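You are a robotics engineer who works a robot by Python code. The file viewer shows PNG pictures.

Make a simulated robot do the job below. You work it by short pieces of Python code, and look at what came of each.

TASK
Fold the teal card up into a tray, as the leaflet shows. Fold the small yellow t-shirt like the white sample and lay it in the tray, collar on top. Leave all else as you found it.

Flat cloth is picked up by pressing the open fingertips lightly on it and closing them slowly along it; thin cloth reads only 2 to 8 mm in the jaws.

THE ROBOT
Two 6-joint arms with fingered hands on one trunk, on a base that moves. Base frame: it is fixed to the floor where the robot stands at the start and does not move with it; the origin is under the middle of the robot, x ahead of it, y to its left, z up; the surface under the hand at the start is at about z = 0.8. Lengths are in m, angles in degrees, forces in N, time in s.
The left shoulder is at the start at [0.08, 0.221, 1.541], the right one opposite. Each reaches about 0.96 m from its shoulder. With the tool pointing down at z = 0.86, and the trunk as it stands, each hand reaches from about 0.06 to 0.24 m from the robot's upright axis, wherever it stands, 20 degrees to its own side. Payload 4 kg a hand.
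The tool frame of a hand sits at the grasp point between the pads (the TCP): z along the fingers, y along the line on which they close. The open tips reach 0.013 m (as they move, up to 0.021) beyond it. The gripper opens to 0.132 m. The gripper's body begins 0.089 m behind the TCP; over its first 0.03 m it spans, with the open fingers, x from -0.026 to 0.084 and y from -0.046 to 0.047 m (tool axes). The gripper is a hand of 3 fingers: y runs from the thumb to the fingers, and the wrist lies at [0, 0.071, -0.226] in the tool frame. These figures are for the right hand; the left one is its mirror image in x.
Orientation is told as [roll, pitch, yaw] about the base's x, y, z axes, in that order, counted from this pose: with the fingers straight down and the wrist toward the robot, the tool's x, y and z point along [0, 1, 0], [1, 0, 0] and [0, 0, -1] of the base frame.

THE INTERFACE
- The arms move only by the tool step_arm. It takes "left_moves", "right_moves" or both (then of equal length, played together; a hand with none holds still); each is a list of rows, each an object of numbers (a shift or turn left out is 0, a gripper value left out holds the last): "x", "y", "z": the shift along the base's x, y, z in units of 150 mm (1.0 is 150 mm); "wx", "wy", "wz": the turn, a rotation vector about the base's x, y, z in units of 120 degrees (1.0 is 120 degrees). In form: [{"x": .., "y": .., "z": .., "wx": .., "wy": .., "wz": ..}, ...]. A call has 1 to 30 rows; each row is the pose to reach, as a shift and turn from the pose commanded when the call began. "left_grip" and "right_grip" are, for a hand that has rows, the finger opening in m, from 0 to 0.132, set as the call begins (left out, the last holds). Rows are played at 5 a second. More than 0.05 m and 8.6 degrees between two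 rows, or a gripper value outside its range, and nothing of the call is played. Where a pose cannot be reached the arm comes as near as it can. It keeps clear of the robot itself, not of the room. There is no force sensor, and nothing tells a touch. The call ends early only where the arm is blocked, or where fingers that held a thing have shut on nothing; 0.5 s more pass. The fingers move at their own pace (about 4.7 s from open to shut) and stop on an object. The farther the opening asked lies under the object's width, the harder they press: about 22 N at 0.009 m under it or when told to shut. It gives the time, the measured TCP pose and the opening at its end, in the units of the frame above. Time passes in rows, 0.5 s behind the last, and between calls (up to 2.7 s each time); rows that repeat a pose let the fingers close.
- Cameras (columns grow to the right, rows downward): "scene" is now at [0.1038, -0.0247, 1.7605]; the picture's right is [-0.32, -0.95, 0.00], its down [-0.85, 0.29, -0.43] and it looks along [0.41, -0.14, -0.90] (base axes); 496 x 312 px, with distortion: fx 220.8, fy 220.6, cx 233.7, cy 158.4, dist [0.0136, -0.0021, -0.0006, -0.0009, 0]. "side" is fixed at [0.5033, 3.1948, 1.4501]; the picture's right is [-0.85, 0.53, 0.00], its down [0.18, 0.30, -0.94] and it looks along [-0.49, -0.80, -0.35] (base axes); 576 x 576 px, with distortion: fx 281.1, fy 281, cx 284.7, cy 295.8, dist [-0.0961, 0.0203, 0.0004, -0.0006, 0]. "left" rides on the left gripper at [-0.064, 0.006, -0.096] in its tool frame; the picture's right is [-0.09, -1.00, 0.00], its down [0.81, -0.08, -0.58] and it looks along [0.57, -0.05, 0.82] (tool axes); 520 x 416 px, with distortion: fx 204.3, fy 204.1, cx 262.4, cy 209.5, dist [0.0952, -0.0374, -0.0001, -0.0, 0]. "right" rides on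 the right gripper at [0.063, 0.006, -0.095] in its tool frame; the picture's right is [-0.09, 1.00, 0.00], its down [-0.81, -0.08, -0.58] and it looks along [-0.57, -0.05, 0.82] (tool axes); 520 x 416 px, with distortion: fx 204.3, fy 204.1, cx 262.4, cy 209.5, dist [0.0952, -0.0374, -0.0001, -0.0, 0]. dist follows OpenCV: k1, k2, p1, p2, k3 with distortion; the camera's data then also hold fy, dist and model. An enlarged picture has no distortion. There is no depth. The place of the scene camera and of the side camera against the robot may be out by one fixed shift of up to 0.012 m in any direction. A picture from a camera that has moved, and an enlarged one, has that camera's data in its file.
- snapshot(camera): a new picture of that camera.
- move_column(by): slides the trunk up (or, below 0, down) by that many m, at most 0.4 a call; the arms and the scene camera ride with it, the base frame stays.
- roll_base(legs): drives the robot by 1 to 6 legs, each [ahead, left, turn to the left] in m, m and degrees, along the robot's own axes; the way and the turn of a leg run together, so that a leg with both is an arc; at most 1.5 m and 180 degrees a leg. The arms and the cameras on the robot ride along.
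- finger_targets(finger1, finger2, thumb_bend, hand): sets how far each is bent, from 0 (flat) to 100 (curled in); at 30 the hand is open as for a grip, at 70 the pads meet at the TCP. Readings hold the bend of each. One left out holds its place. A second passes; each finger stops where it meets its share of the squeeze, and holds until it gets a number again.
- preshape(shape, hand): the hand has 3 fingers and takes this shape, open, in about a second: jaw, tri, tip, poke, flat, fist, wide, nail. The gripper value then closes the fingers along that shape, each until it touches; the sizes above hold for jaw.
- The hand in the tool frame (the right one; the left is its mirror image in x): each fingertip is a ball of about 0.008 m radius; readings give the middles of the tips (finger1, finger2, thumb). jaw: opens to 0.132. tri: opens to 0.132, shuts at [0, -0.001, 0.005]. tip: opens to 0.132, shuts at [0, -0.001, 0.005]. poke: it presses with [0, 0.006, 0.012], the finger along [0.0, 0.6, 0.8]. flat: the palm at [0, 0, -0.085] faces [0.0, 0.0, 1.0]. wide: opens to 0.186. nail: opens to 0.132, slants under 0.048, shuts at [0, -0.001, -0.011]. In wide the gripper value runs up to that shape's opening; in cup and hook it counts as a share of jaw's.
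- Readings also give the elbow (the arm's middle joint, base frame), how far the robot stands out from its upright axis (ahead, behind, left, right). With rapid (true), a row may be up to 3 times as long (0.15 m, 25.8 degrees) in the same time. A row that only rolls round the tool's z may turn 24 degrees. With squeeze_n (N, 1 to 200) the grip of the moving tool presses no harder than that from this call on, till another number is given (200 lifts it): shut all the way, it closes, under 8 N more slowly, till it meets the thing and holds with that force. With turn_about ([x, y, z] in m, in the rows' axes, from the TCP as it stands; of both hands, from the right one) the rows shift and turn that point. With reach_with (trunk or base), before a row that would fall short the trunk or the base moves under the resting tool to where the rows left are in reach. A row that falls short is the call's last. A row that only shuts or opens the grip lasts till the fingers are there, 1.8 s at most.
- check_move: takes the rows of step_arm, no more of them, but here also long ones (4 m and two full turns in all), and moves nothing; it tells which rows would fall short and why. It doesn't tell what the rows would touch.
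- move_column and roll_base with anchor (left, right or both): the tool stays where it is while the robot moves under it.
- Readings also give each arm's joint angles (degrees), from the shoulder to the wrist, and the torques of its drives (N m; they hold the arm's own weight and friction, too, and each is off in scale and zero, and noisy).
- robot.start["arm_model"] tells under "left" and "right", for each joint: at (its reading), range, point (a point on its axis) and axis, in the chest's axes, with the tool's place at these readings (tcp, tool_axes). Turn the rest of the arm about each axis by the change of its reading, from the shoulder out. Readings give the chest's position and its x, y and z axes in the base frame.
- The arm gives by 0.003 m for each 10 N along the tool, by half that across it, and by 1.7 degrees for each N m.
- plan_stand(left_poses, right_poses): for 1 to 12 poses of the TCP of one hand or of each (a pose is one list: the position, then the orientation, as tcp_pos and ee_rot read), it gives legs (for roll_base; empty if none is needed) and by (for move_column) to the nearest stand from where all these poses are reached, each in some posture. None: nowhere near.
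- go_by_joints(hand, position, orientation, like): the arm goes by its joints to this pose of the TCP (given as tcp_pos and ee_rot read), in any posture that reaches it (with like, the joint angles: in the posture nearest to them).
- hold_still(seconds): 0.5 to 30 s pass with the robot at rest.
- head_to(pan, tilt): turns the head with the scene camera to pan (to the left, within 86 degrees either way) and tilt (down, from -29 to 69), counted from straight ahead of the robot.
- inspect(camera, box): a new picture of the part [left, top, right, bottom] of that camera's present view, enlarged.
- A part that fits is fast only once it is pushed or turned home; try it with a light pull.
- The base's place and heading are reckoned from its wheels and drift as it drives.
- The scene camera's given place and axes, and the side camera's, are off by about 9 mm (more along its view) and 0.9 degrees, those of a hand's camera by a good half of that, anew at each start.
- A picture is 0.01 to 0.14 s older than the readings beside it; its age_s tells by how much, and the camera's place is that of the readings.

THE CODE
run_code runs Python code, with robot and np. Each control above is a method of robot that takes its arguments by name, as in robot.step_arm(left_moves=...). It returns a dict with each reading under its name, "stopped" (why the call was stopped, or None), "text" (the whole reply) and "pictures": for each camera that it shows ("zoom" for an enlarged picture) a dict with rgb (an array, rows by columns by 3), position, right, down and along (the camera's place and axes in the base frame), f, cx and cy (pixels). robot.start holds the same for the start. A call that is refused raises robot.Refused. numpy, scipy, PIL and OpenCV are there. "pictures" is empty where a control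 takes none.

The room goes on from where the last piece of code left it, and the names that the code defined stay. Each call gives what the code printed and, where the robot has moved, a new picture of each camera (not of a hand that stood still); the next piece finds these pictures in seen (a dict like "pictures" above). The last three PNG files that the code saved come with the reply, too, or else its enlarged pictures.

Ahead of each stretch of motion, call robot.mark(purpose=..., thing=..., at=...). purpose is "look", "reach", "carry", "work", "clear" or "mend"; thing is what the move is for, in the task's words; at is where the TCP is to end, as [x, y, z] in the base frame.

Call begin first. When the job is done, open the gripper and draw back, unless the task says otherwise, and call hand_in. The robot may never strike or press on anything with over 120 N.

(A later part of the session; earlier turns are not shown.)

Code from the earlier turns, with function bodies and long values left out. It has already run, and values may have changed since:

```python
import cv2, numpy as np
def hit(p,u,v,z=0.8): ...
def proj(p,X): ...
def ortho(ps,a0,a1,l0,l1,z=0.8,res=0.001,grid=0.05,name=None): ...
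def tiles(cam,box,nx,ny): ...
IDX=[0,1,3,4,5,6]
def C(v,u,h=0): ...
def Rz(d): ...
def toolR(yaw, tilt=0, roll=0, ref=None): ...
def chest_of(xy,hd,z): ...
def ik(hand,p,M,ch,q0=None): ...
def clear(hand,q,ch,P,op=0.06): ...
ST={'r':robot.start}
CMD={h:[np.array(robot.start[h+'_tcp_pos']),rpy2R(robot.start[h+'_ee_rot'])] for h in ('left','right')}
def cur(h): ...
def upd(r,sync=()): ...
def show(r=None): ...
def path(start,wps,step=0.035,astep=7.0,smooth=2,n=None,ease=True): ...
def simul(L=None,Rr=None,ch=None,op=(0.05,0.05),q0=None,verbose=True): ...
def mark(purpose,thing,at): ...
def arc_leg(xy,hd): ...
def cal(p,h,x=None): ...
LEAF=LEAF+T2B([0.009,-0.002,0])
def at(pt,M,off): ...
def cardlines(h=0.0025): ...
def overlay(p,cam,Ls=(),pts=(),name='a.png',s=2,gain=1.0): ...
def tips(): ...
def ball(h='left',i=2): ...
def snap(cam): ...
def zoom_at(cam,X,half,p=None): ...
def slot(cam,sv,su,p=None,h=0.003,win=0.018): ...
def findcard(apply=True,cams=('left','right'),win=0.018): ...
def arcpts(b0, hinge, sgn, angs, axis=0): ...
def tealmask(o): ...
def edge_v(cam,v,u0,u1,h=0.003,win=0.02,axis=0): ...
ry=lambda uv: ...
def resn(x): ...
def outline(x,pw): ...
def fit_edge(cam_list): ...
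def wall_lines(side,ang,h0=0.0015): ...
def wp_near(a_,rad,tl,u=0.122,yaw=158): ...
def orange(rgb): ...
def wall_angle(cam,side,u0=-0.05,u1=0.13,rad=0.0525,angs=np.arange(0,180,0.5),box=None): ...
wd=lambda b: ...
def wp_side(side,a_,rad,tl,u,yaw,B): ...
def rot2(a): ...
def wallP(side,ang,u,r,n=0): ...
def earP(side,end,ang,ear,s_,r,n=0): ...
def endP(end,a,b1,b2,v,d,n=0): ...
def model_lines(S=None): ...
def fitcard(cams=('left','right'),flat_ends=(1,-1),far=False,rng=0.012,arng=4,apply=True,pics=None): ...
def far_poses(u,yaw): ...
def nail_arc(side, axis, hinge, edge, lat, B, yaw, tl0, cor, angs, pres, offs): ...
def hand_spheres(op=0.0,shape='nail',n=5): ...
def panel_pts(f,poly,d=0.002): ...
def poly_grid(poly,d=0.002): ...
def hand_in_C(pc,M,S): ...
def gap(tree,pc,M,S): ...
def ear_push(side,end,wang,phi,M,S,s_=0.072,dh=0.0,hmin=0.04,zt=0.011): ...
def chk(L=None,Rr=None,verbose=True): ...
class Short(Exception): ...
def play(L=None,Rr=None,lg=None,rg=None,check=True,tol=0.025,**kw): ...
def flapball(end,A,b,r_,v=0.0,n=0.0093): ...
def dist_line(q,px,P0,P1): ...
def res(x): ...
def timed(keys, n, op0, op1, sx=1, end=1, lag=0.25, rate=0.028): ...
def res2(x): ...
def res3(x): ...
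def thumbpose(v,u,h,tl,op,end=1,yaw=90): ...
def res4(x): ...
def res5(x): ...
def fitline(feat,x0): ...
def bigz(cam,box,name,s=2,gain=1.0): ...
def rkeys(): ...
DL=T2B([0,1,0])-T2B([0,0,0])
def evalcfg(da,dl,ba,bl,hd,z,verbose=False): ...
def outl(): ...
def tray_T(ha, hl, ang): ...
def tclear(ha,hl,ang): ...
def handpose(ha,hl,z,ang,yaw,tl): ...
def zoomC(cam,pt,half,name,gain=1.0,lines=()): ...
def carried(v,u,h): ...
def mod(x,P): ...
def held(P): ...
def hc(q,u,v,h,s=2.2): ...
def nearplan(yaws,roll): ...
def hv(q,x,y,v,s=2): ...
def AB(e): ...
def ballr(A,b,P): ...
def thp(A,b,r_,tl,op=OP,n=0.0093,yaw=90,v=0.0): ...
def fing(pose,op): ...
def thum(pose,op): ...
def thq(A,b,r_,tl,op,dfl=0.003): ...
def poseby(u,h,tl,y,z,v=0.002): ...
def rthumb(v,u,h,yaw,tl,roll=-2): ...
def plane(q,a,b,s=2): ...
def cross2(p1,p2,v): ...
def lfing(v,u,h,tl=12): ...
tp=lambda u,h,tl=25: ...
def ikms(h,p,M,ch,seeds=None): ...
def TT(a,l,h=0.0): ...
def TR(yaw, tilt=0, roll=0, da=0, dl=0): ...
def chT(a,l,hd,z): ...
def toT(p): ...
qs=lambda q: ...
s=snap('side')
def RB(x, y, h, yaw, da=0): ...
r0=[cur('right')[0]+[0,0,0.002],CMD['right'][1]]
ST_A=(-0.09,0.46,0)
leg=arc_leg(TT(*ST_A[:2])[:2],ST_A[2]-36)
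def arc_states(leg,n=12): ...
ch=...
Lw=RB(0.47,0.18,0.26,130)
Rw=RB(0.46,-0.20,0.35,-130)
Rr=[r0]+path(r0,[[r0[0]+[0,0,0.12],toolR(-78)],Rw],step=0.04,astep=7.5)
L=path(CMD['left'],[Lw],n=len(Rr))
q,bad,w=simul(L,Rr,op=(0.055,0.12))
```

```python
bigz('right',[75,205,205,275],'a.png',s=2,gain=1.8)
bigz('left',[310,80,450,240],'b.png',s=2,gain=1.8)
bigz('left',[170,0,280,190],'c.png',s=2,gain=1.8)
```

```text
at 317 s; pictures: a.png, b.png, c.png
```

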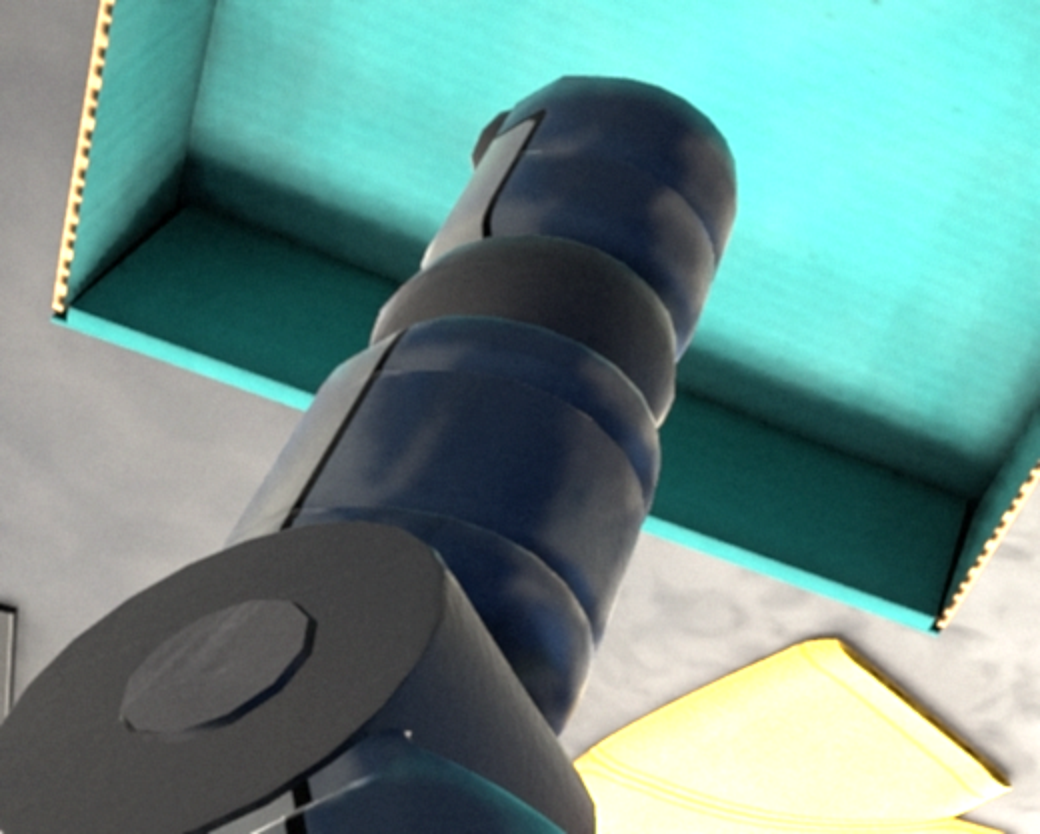

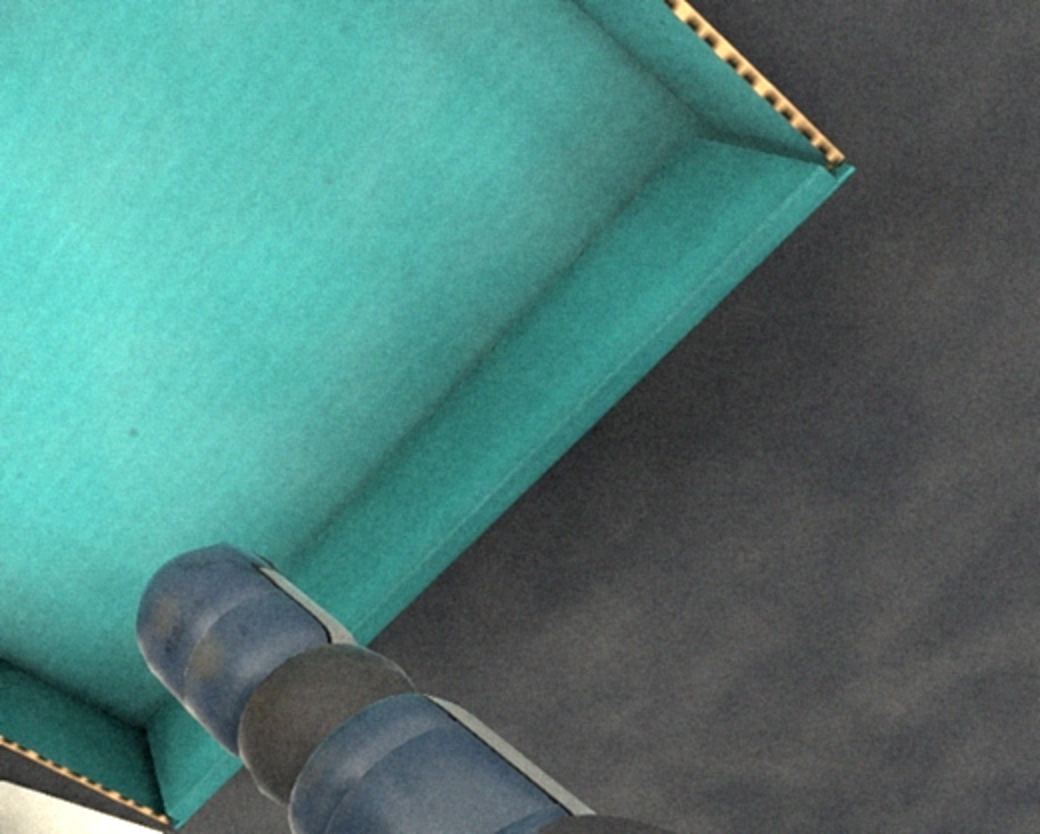

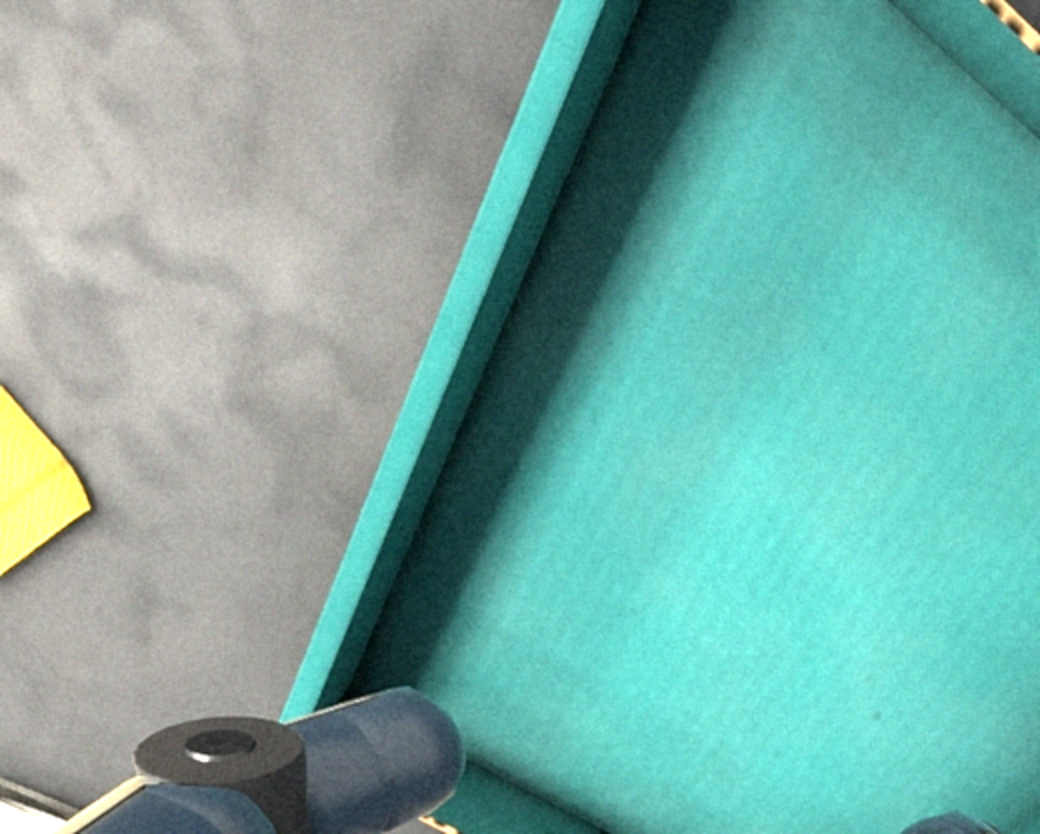

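```python
def qnow(): return {h:np.array(ST['r'][h+'_joint angles'],float) for h in ('left','right')}
for ba in (-0.09,-0.12):
    ch=chT(ba,0.46,0,1.56); q=qnow()
    for h,l,s in (('left',0.545,1),('right',0.275,-1)): q[h],ok=ik(h,TT(0.385,l,0.013),TR(s*135),ch,q[h]); print(ok,qs(q[h]))
    P={}
    for h,l,s in (('left',0.545,1),('right',0.275,-1)):
        lc=0.51+s*0.125
        P[h]=path([TT(0.385,l,0.013),TR(s*135)],[[TT(0.385,l+0.02,0.1),TR(s*135)],[TT(0.385,lc,0.3),TR(s*130,da=-10)],[TT(0.375,lc,0.47),TR(s*120,da=-30)],[TT(0.45,lc,0.41),TR(s*120,da=-25)],[TT(0.60,lc,0.26),TR(s*125,da=-20)]],n=28)
    q,bad,w=simul(P['left'],P['right'],ch=ch,op=(0.01,0.01),q0=q)
ch=chT(0.26,0.46,0,1.56)
for h,s in (('left',1),('right',-1)):
    lc=0.51+s*0.125
    print([qs(x) for x in ikms(h,TT(0.60,lc,0.26),TR(s*125,da=-20),ch)],[qs(x) for x in ikms(h,TT(0.83,lc,0.02),TR(s*135),ch)])
print('side folds')
for cz in (1.56,1.5,1.45):
    ch=chT(0.27,0.46,0,cz); print(cz)
    for nm,h,p in (('Lfold hem','right',(0.83,0.655)),('Lfold hem end','right',(0.83,0.52)),('Lfold sleeve','left',(0.54,0.735)),('Lfold sleeve end','left',(0.54,0.45)),('Rfold hem','left',(0.83,0.365)),('Rfold sleeve','right',(0.54,0.285)),('Rfold sleeve end','right',(0.54,0.57))):
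        print('  ',nm,h,[y for y in range(-180,180,30) if ikms(h,TT(*p,0.013),TR(y),ch)])
```

```text
True [-14, 1, 70, 31, -40, 130]
True [2, -1, 72, 39, -49, 112]
n 28 bad [] {'l-leaf': (0.593, 't', 0), 'l-board': (0.437, 'cam', 27), 'r-leaf': (0.292, 'cam', 0), 'r-board': (0.437, 'cam', 27), 'arms': (0.143, 't/t', 16)} maxjump {'left': 6, 'right': 6} end q {'left': array([  2.,  18.,  86.,  37., -64., 113.]), 'right': array([-10.,  19.,  84.,  29., -57., 123.])}
True [-13, 5, 65, 33, -40, 128]
True [2, 4, 67, 39, -48, 112]
n 28 bad [] {'l-leaf': (0.593, 't', 0), 'l-board': (0.437, 'cam', 27), 'r-leaf': (0.292, 'cam', 0), 'r-board': (0.437, 'cam', 27), 'arms': (0.143, 't/t', 16)} maxjump {'left': 6, 'right': 6} end q {'left': array([  2.,  23.,  79.,  38., -62., 111.]), 'right': array([-10.,  24.,  77.,  30., -55., 121.])}
[[6, -38, 137, 41, -63, 106]] [[1, 15, 53, 40, -46, 111]]
[[-32, -33, 135, 9, -49, 148]] [[-13, 17, 50, 35, -37, 125]]
side folds
1.56
   Lfold hem right []
   Lfold hem end right []
   Lfold sleeve left [-180, -150, -120, -90, -60, -30, 0, 30, 60, 90, 120, 150]
   Lfold sleeve end left [-180, -150, -120, -90, -60, -30, 0, 30, 60, 90, 120, 150]
   Rfold hem left []
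   Rfold sleeve right [-180, -150, -120, -90, -60, -30, 0, 30, 60, 90, 120, 150]
   Rfold sleeve end right [-180, -150, -90, -60, -30, 0, 30, 60, 90, 120, 150]
1.5
   Lfold hem right []
   Lfold hem end right [-180, -120, -90, 150]
   Lfold sleeve left [-180, -150, -120, -90, -60, -30, 60, 90, 120, 150]
   Lfold sleeve end left [-180, -150, -120, 0, 30, 60, 90, 120, 150]
   Rfold hem left [-180, 90, 120]
   Rfold sleeve right [-180, -150, -120, -90, -60, -30, 60, 90, 120, 150]
   Rfold sleeve end right [-180, -150, -90, -60, -30, 0, 30, 120, 150]
1.45
   Lfold hem right [-150, -120]
   Lfold hem end right [-180, -120, -90, -60, 120, 150]
   Lfold sleeve left [-180, -150, -120, -90, -60, 90, 120, 150]
   Lfold sleeve end left [-180, -150, -120, 30, 60, 90, 120, 150]
   Rfold hem left [-180, -150, -120, 60, 90, 120]
   Rfold sleeve right [-180, -150, -120, -90, -60, 90, 120, 150]
   Rfold sleeve end right [-180, -150, -90, -60, -30, 0, 120, 150]
at 317 s; pictures: none, as the robot has not moved
```

```python
ST_A=(-0.11,0.46,0)
leg=arc_leg(TT(*ST_A[:2])[:2],ST_A[2]-36); leg[0]*=0.99; leg[1]*=0.99; print(leg)
mark('reach','yellow t-shirt: hem corners',TT(0.385,0.545,0.013))
r=upd(robot.roll_base(legs=[leg]),sync=('left','right')); print(r['text'][:300])
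r=upd(robot.head_to(pan=0,tilt=56))
show(r); print(r['robot x, y, heading'],toT(np.r_[r['robot x, y, heading'][:2],0.8]))
```

```text
[-0.46578626589043554, 0.4522908698002003, 17.700000000000003]
clock: 320.8
left_tcp_pos: [0.6774, 0.3054, 1.0594]
left_ee_rot: [0.0, -0.2, 94.4]
left_opening: 0.0541
left_shape: jaw
left_bend: [53.0, 53.0, 53.0]
left_fingertips: [[-0.0117, 0.0349, 0.0059], [0.0122, 0.0346, 0.0053], [-0.0003, -0.0357, 0.0041]]
left_joint angles: [2.0, -2.5, 0.0, 116.1, 30.4, -8
left C [-0.4654  0.7108  0.2597] err mm [-1.9  1.4  0.3] rot err 0.1 open 0.0541 bend [53.0, 53.0, 53.0] q [2.0, -2.5, 0.0, 116.2, 30.4, -86.8, 133.7]
right C [-0.4466  0.3302  0.3493] err mm [-1.9  1.5  0.9] rot err 0.1 open 0.1203 bend [34.0, 34.0, 33.0] q [5.7, 2.4, 0.0, 127.2, 32.8, -102.2, 139.4]
stopped None chest z 1.5601 t 322.0
[0.1841, 0.4419, -35.9] [-0.1108  0.4657  0.    ]
at 322 s; pictures: scene, right, left, side
```

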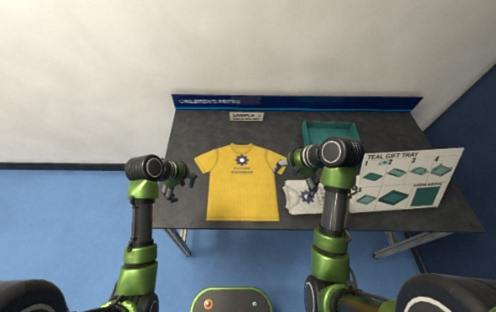

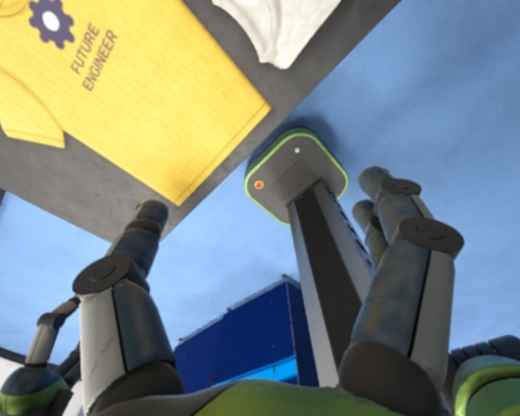

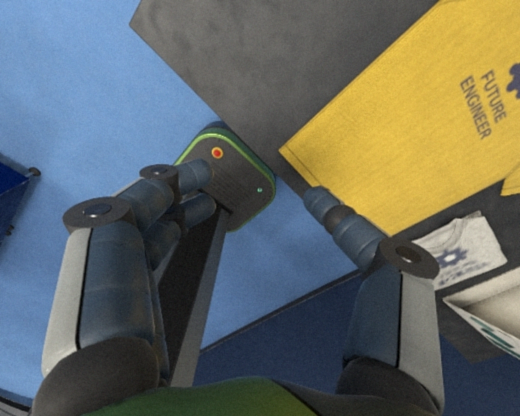

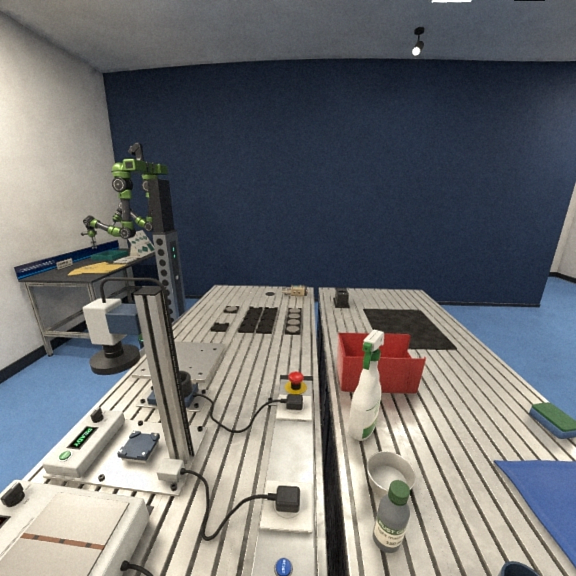

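```python
SC=tiles('scene',[140,95,380,245],3,2)
ortho(SC,0.25,1.1,-0.3,0.92,0.803,0.0011,0.05,'a.png')
pl=cal(snap('left'),'left'); pr=cal(snap('right'),'right')
TL=[cal(z,'left') for z in tiles('left',[120,0,520,300],2,2)]; TRr=[cal(z,'right') for z in tiles('right',[0,0,400,260],2,2)]
ortho(TL,0.25,0.85,0.0,0.92,0.803,0.001,0.05,'b.png'); ortho(TRr,0.25,0.85,0.0,0.92,0.803,0.001,0.05,'c.png')
s=snap('scene')
print('base front corners (z .3)',[np.round(toT(hit(s,u,v,0.3)),3) for u,v in ((192,308),(273,308),(232,288))])
print('leg foot',np.round(toT(hit(s,188,255,0.0)),3))
```

```text
base front corners (z .3) [array([ 0.006,  0.697, -0.5  ]), array([ 0.008,  0.246, -0.5  ]), array([ 0.102,  0.475, -0.5  ])]
leg foot [ 0.334  0.811 -0.8  ]
at 322 s; pictures: a.png, b.png, c.png
```

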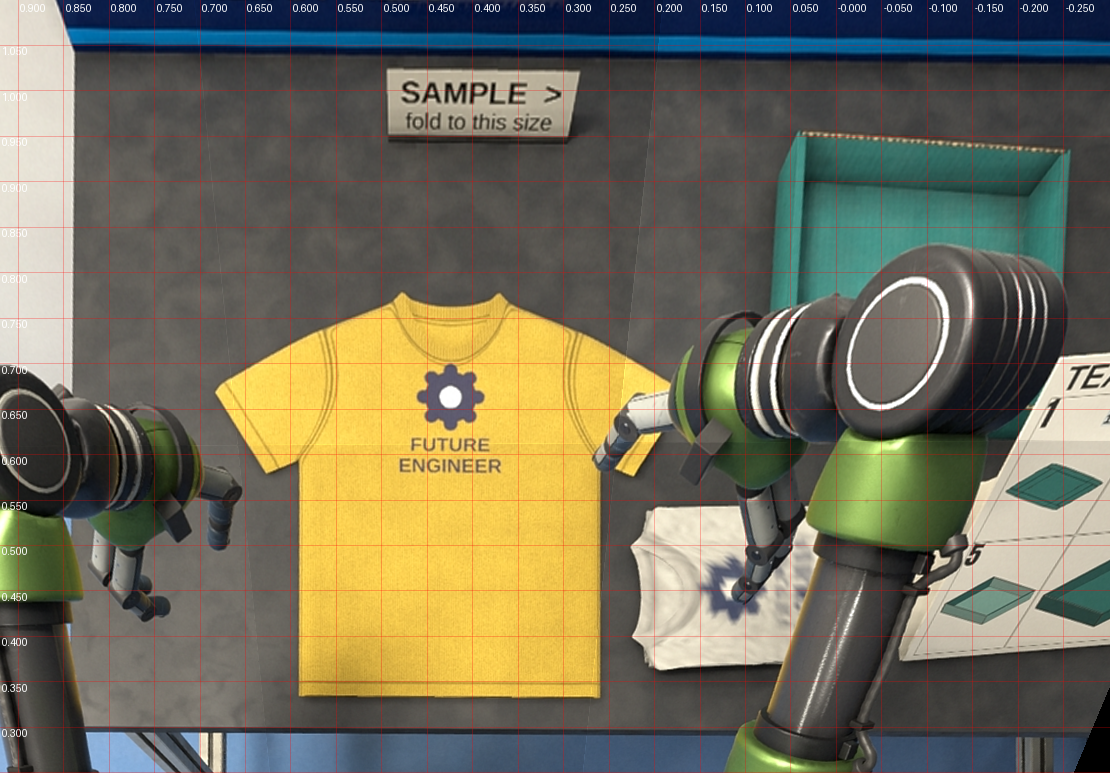

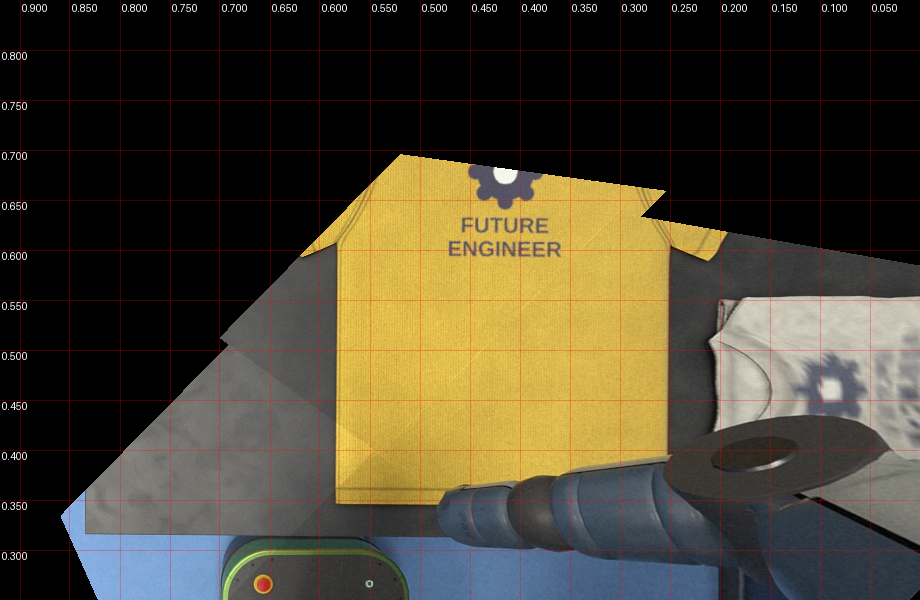

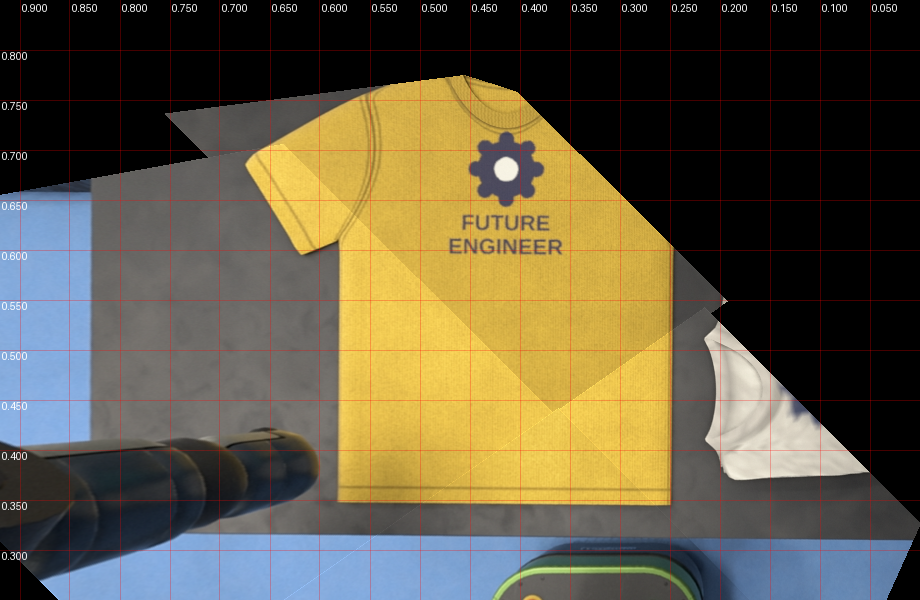

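```python
OPK=0.044
def pinch(fm,yaw,op,h=0.0135):
    # TCP pose with the two fingers' midpoint over fm=(a,l)
    d=np.array([np.cos(np.radians(yaw)),np.sin(np.radians(yaw))]); c=np.array(fm)-d*(op/2+0.008)
    return [TT(c[0],c[1],h),TR(yaw,tilt=-1.2)]
PL=pinch((0.347+0.013,0.582-0.020),155,OPK); PR=pinch((0.345+0.013,0.250+0.020),-155,OPK)
up=lambda P,d:[P[0]+np.array([0,0,d]),P[1]]
Rr=path(CMD['right'],[up(PR,0.08),up(PR,0.012)],step=0.04); L=path(CMD['left'],[up(PL,0.08),up(PL,0.012)],n=len(Rr))
L+=[up(PL,0.004),PL]; Rr+=[up(PR,0.004),PR]
q,bad,w=simul(L,Rr,op=(OPK,OPK)); print(chk(L,Rr), toT(PL[0]),toT(PR[0]))
def showT(r=None):
    r=r or ST['r']
    for h in ('left','right'):
        p,M=cur(h); print(h,'T',np.round(toT(p),4),'err',np.round((toT(p)-toT(CMD[h][0]))*1000,1),'open',r[h+'_opening'],r[h+'_bend'],[int(round(r[h+'_joint angles'][i])) for i in IDX])
    print('stopped',r['stopped'],'chest z',r['chest position'][2],'t',r['clock'])
show=showT
def ballsT(h):
    p,M=cur(h); return np.round([toT(p+M@np.array(t)) for t in ST['r'][h+'_fingertips']],4)
if not bad:
    mark('reach','yellow t-shirt: hem corners',PL[0])
    play(L,Rr,lg=OPK,rg=OPK); print(ballsT('left'),ballsT('right'))
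```

```text
n 12 bad [] {'l-leaf': (0.592, 'wrist', 10), 'l-board': (0.613, 't', 7), 'r-leaf': (0.286, 'cam', 10), 'r-board': (0.615, 't', 8), 'arms': (0.17, 'wrist/wrist', 8)} maxjump {'left': 6, 'right': 8} end q {'left': array([-17.,   4.,  67.,   9., -33., 166.]), 'right': array([ -1.,   1.,  70.,  24., -37., 142.])}
check: ok
True [0.3872 0.5493 0.0135] [0.3852 0.2827 0.0135]
left T [0.3862 0.5503 0.0163] err [-1.   1.   2.8] open 0.0432 [57.0, 57.0, 57.0] [-17, 3, 68, 9, -33, 166]
right T [0.3836 0.2841 0.0161] err [-1.6  1.4  2.6] open 0.0451 [57.0, 57.0, 56.0] [-2, 0, 72, 24, -38, 142]
stopped None chest z 1.5603 t 324.7
[[0.3637 0.5736 0.0107]
 [0.3541 0.5521 0.0117]
 [0.4128 0.5384 0.0108]] [[0.3608 0.2606 0.011 ]
 [0.352  0.2822 0.0116]
 [0.4119 0.2972 0.0119]]
at 325 s; pictures: scene, right, left, side
```

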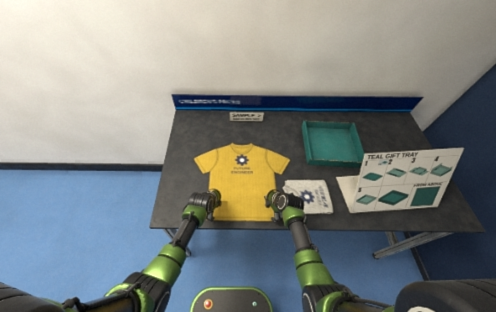

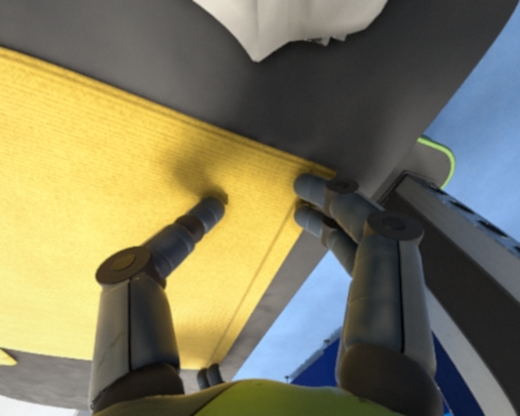

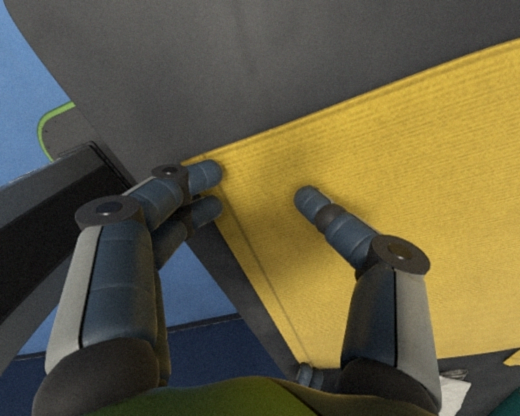

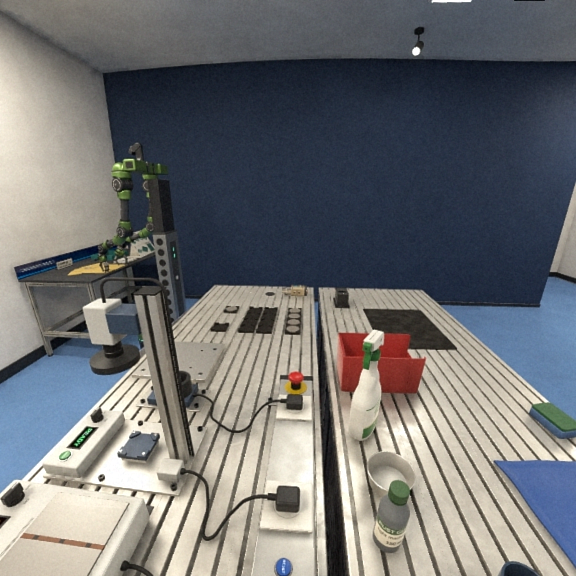

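```python
n=9
L=[[PL[0]-DL*0.008*min(1,(k+1)/7)+np.array([0,0,0.0005]),PL[1]] for k in range(n)]
Rr=[[PR[0]+DL*0.008*min(1,(k+1)/7)+np.array([0,0,0.0005]),PR[1]] for k in range(n)]
mark('work','yellow t-shirt: pinch the hem corners',L[-1][0])
play(L,Rr,lg=0.0,rg=0.0); print(ballsT('left'),ballsT('right'))
bigz('left',[170,120,370,280],'a.png',s=2,gain=1.2); bigz('right',[150,120,350,280],'b.png',s=2)
```

```text
left T [0.3871 0.5418 0.0169] err [-0.1  0.5  2.9] open 0.0 [71.0, 70.0, 70.0] [-18, 4, 68, 8, -33, 168]
right T [0.3837 0.2922 0.017 ] err [-1.5  1.6  3. ] open 0.0 [70.0, 70.0, 70.0] [-3, 0, 72, 23, -37, 144]
stopped None chest z 1.5602 t 327.5
[[0.3886 0.554  0.0114]
 [0.3756 0.5343 0.0106]
 [0.3974 0.538  0.0123]] [[0.3821 0.2784 0.0108]
 [0.371  0.2998 0.0107]
 [0.3928 0.2963 0.0113]]
at 328 s; pictures: scene, right, left, side, a.png, b.png
```

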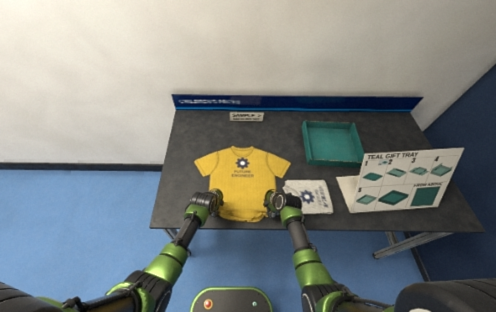

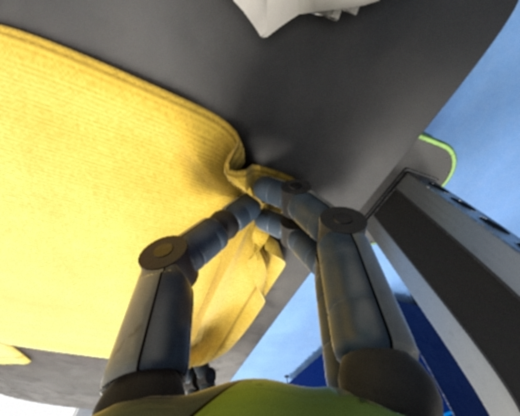

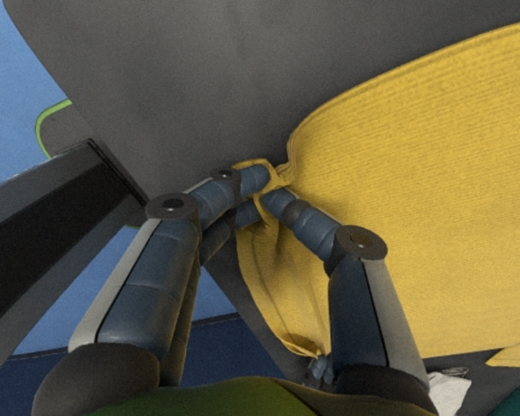

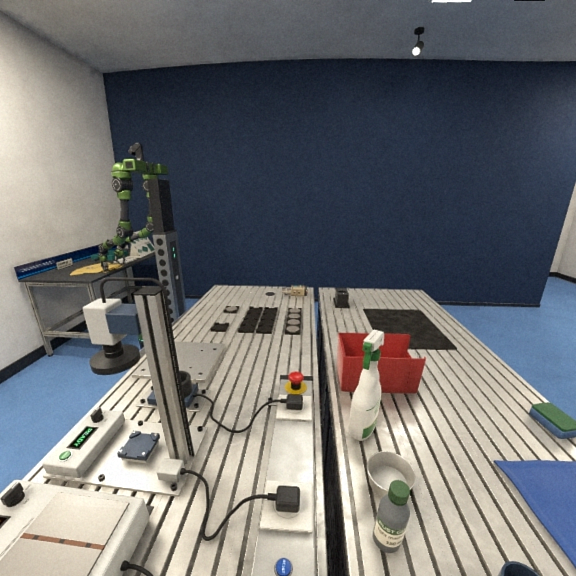

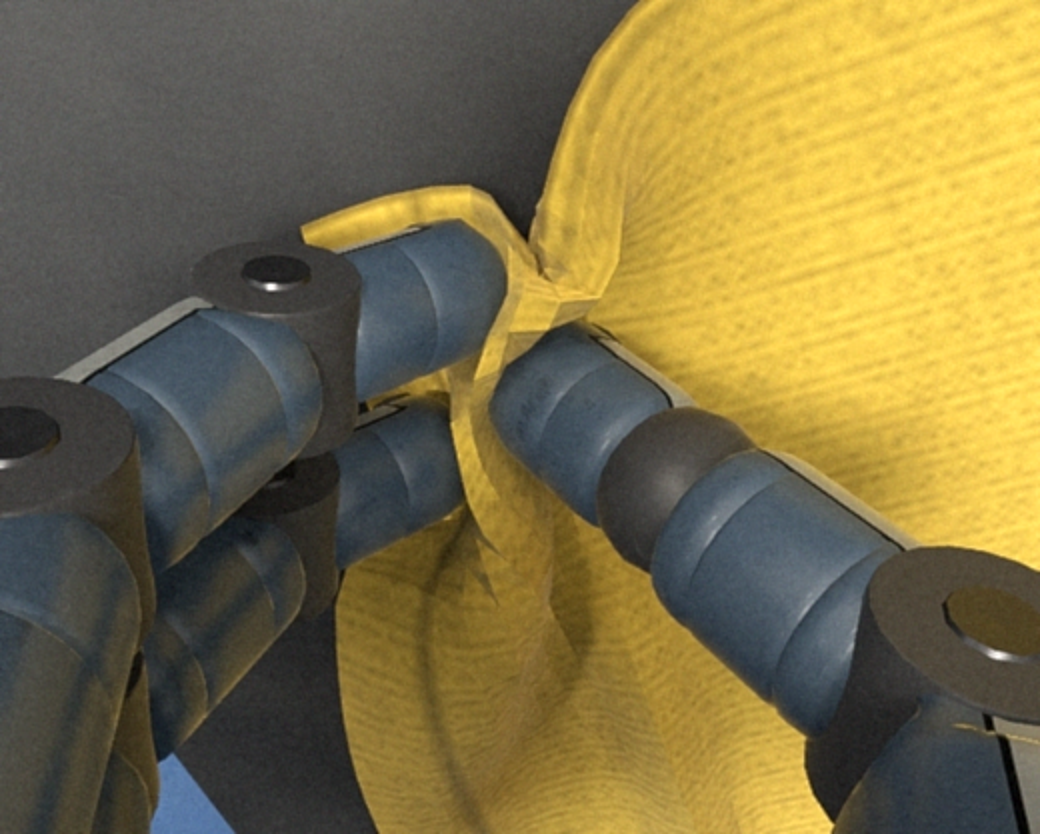

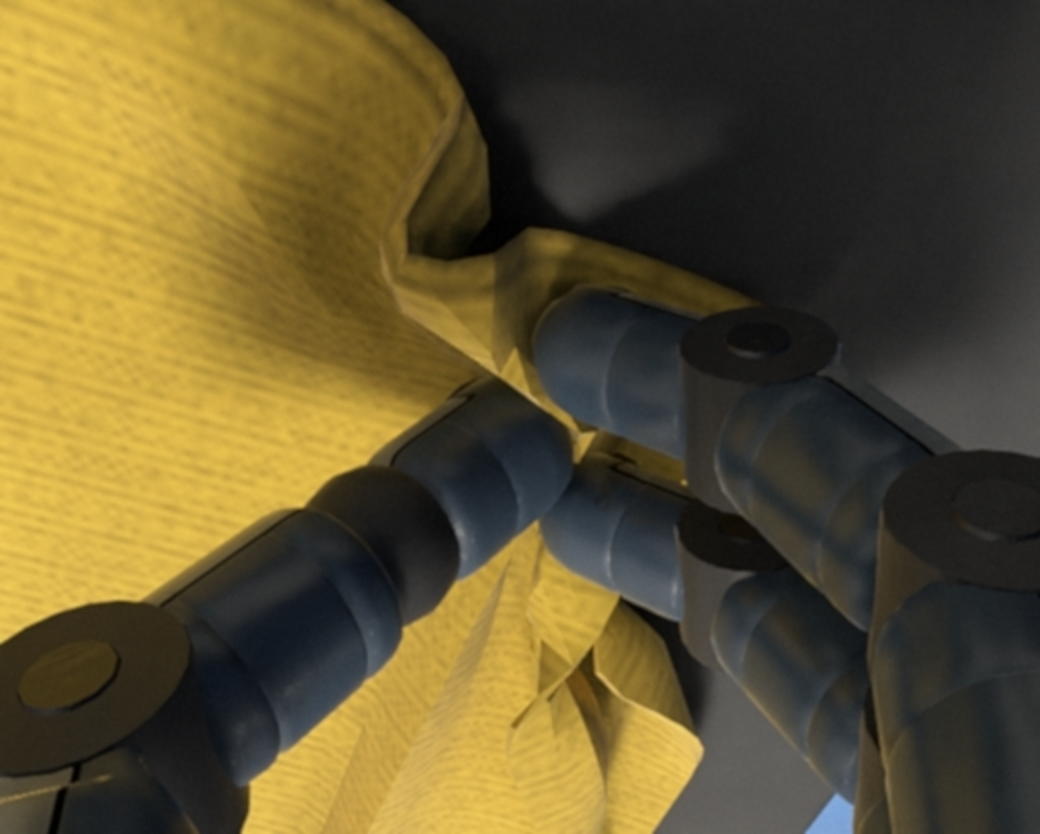

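```python
def both(aL,h,lc,half,yaw,da=0):
    return [TT(aL,lc+half,h),TR(yaw,da=da)],[TT(aL,lc-half,h),TR(-yaw,da=da)]
w=[both(0.39,0.04,0.417,0.125,153),both(0.40,0.11,0.425,0.125,148)]
L=path(CMD['left'],[x[0] for x in w],step=0.02); Rr=path(CMD['right'],[x[1] for x in w],n=len(L))
mark('work','yellow t-shirt: lift by the hem to turn it face down',TT(0.375,0.64,0.47))
play(L,Rr)
bigz('scene',[175,130,315,240],'a.png',s=2)
bigz('left',[170,120,370,280],'b.png',s=1.3,gain=1.2); bigz('right',[150,120,350,280],'c.png',s=1.3)
```

```text
left T [0.3982 0.5515 0.1105] err [-1.8  1.5  0.5] open 0.0 [72.0, 71.0, 70.0] [-15, 0, 88, 14, -50, 158]
right T [0.3979 0.3017 0.111 ] err [-2.1  1.7  1. ] open 0.0 [71.0, 73.0, 71.0] [-3, -2, 91, 22, -54, 144]
stopped None chest z 1.5601 t 330.2
at 330 s; pictures: scene, right, left, side, a.png, b.png, c.png
```

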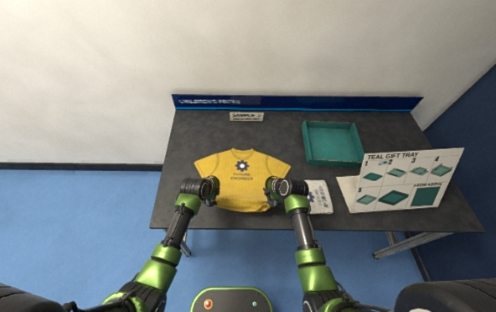

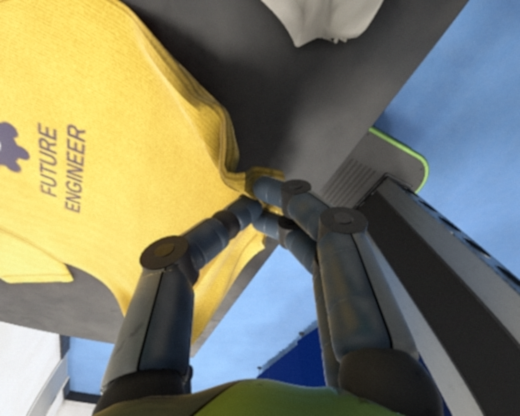

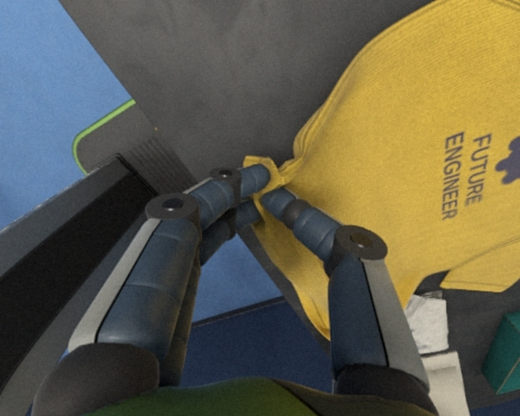

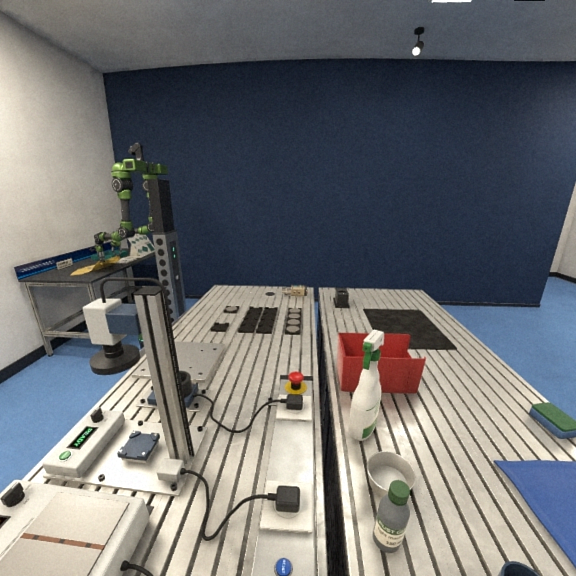

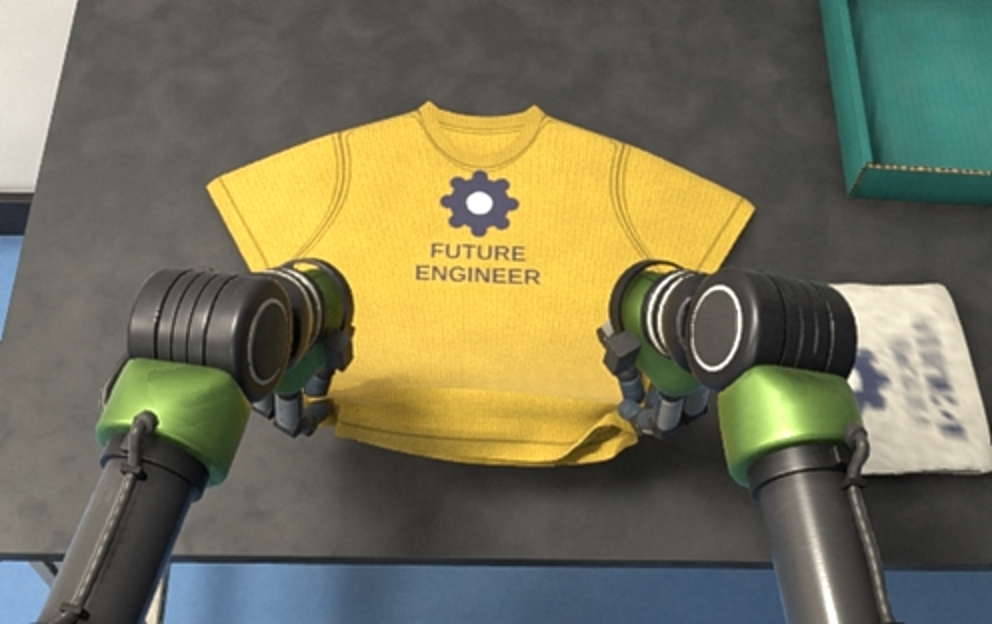

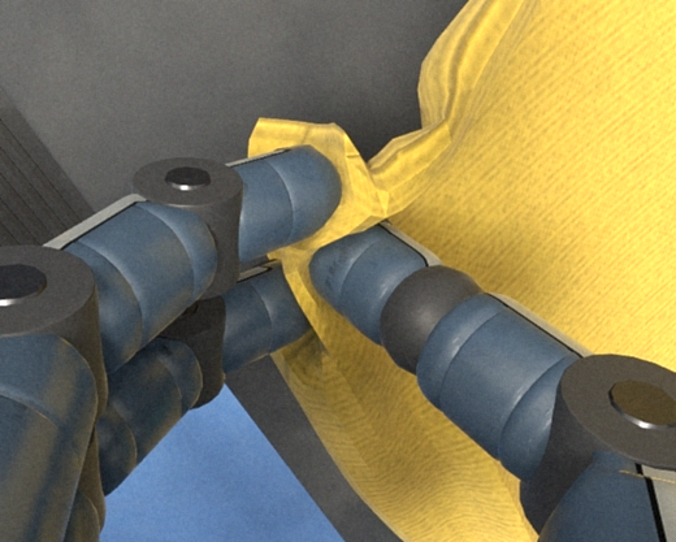

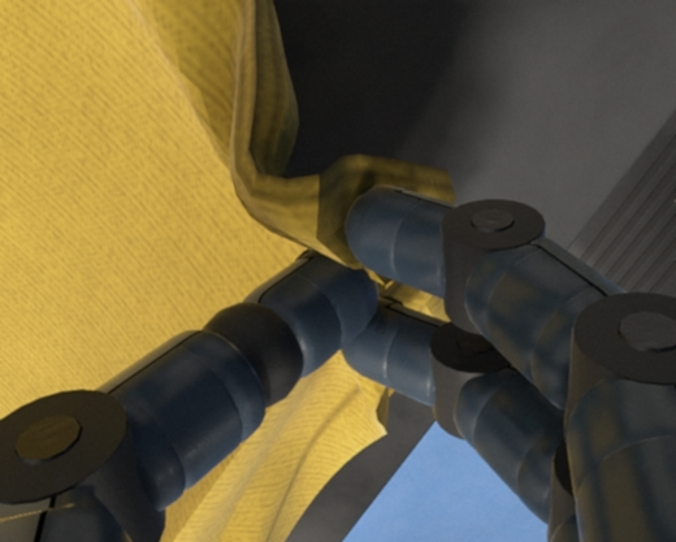

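```python
w=[both(0.41,0.21,0.50,0.125,140,-4),both(0.385,0.35,0.52,0.125,132,-14),both(0.36,0.445,0.51,0.125,125,-24)]
L=path(CMD['left'],[x[0] for x in w],step=0.026); Rr=path(CMD['right'],[x[1] for x in w],n=len(L))
q,bad,_=simul(L,Rr,op=(0.01,0.01))
play(L,Rr)
bigz('scene',[150,110,310,260],'a.png',s=2)
p=proj(snap('side'),TT(0.37,0.51,0.22))[0]; bigz('side',[p[0]-40,p[1]-40,p[0]+40,p[1]+40],'b.png',s=1.5)
```

```text
n 17 bad [] {'l-leaf': (0.605, 'wrist', 0), 'l-board': (0.611, 't', 0), 'r-leaf': (0.316, 'cam', 0), 'r-board': (0.611, 't', 0), 'arms': (0.147, 't/t', 16)} maxjump {'left': 4, 'right': 4} end q {'left': array([  1.,  -2., 145.,  33., -93., 133.]), 'right': array([-17.,  -0., 143.,  18., -88., 144.])}
left T [0.3587 0.6366 0.4449] err [-1.3  1.6 -0.1] open 0.0 [72.0, 72.0, 70.0] [2, -2, 145, 33, -94, 133]
right T [0.3586 0.3871 0.4455] err [-1.4  2.1  0.5] open 0.0 [71.0, 73.0, 71.0] [-18, 0, 144, 17, -88, 144]
stopped None chest z 1.5601 t 334.2
at 336 s; pictures: scene, right, left, side, a.png, b.png
```

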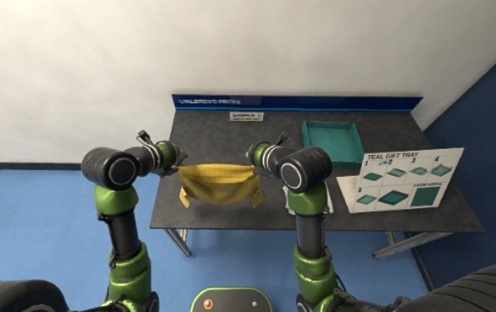

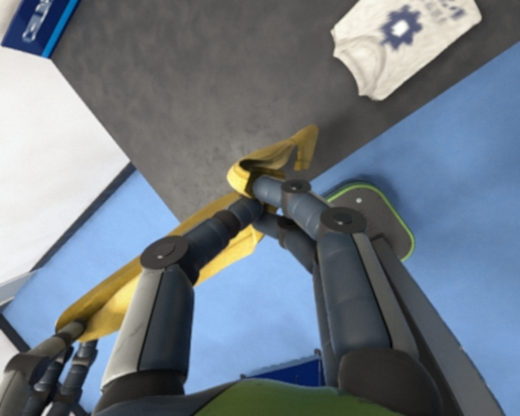

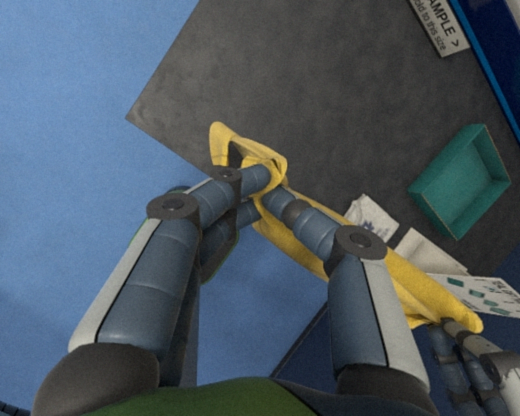

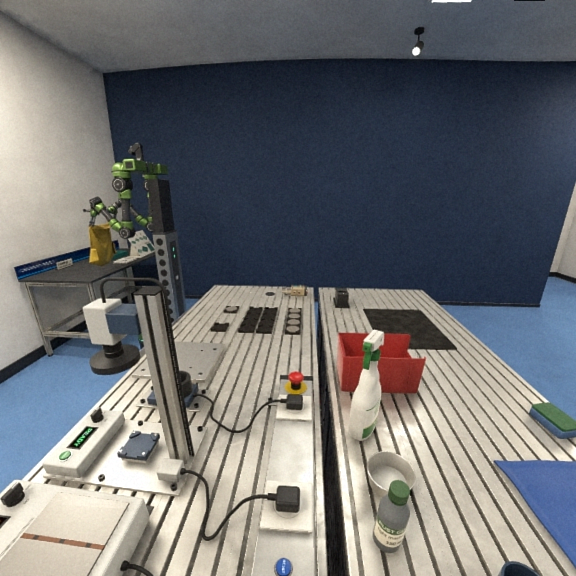

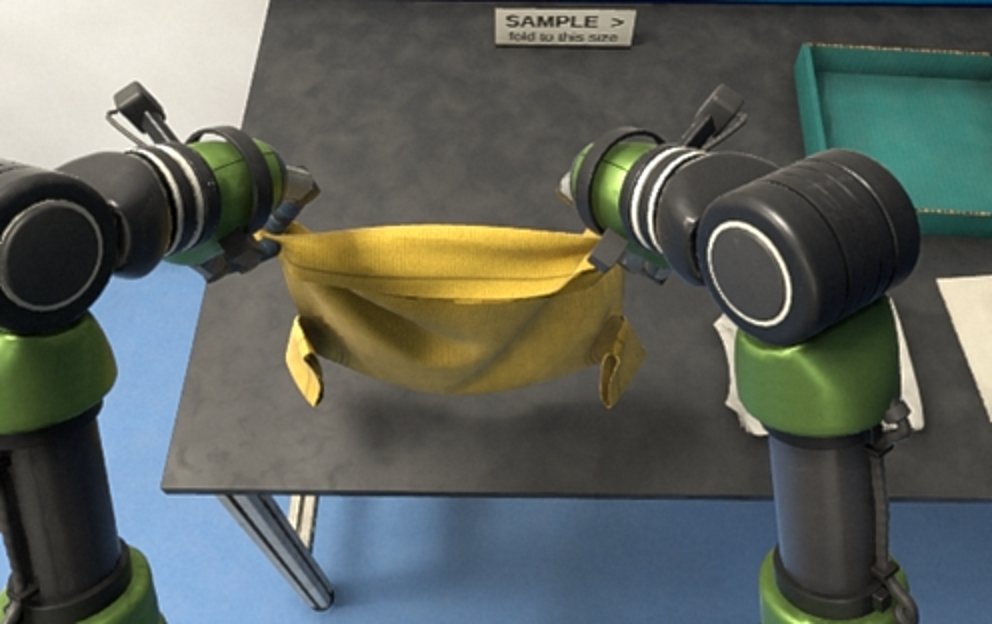

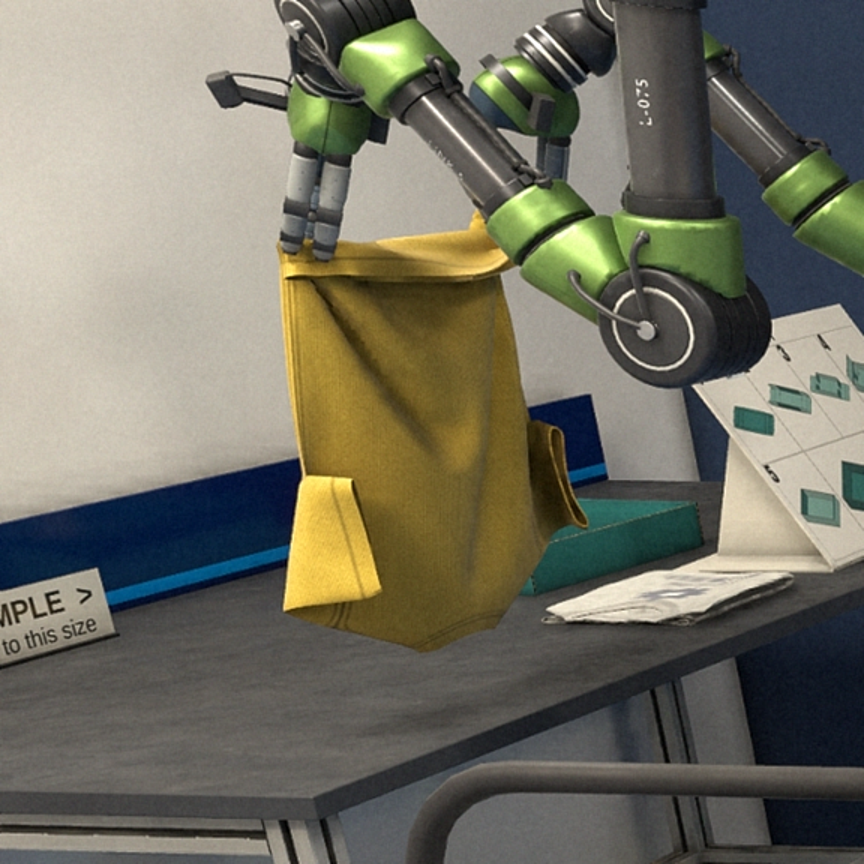

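```python
w=[both(0.385,0.40,0.51,0.125,125,-22),both(0.45,0.34,0.51,0.125,127,-20),both(0.615,0.185,0.51,0.125,130,-16)]
L=path(CMD['left'],[x[0] for x in w],step=0.022); Rr=path(CMD['right'],[x[1] for x in w],n=len(L))
q,bad,_=simul(L,Rr,op=(0.01,0.01))
mark('work','yellow t-shirt: lay it face down',TT(0.80,0.635,0.02))
play(L,Rr)
bigz('scene',[150,110,310,260],'a.png',s=2)
p=proj(snap('side'),TT(0.5,0.51,0.1))[0]; bigz('side',[p[0]-35,p[1]-35,p[0]+35,p[1]+35],'b.png',s=1.5)
```

```text
n 20 bad [] {'l-leaf': (0.667, 't', 13), 'l-board': (0.418, 'cam', 19), 'r-leaf': (0.384, 'wrist', 19), 'r-board': (0.418, 'cam', 19), 'arms': (0.147, 't/t', 0)} maxjump {'left': 5, 'right': 5} end q {'left': array([ -0.,  27.,  61.,  40., -51., 110.]), 'right': array([ -9.,  27.,  59.,  34., -45., 119.])}
left T [0.6136 0.6368 0.1851] err [-1.4  1.8  0.1] open 0.0 [72.0, 72.0, 70.0] [0, 25, 64, 39, -52, 110]
right T [0.6135 0.387  0.1858] err [-1.5  2.   0.8] open 0.0 [71.0, 73.0, 71.0] [-9, 26, 62, 32, -45, 121]
stopped None chest z 1.5601 t 340.8
at 341 s; pictures: scene, right, left, side, a.png, b.png
```

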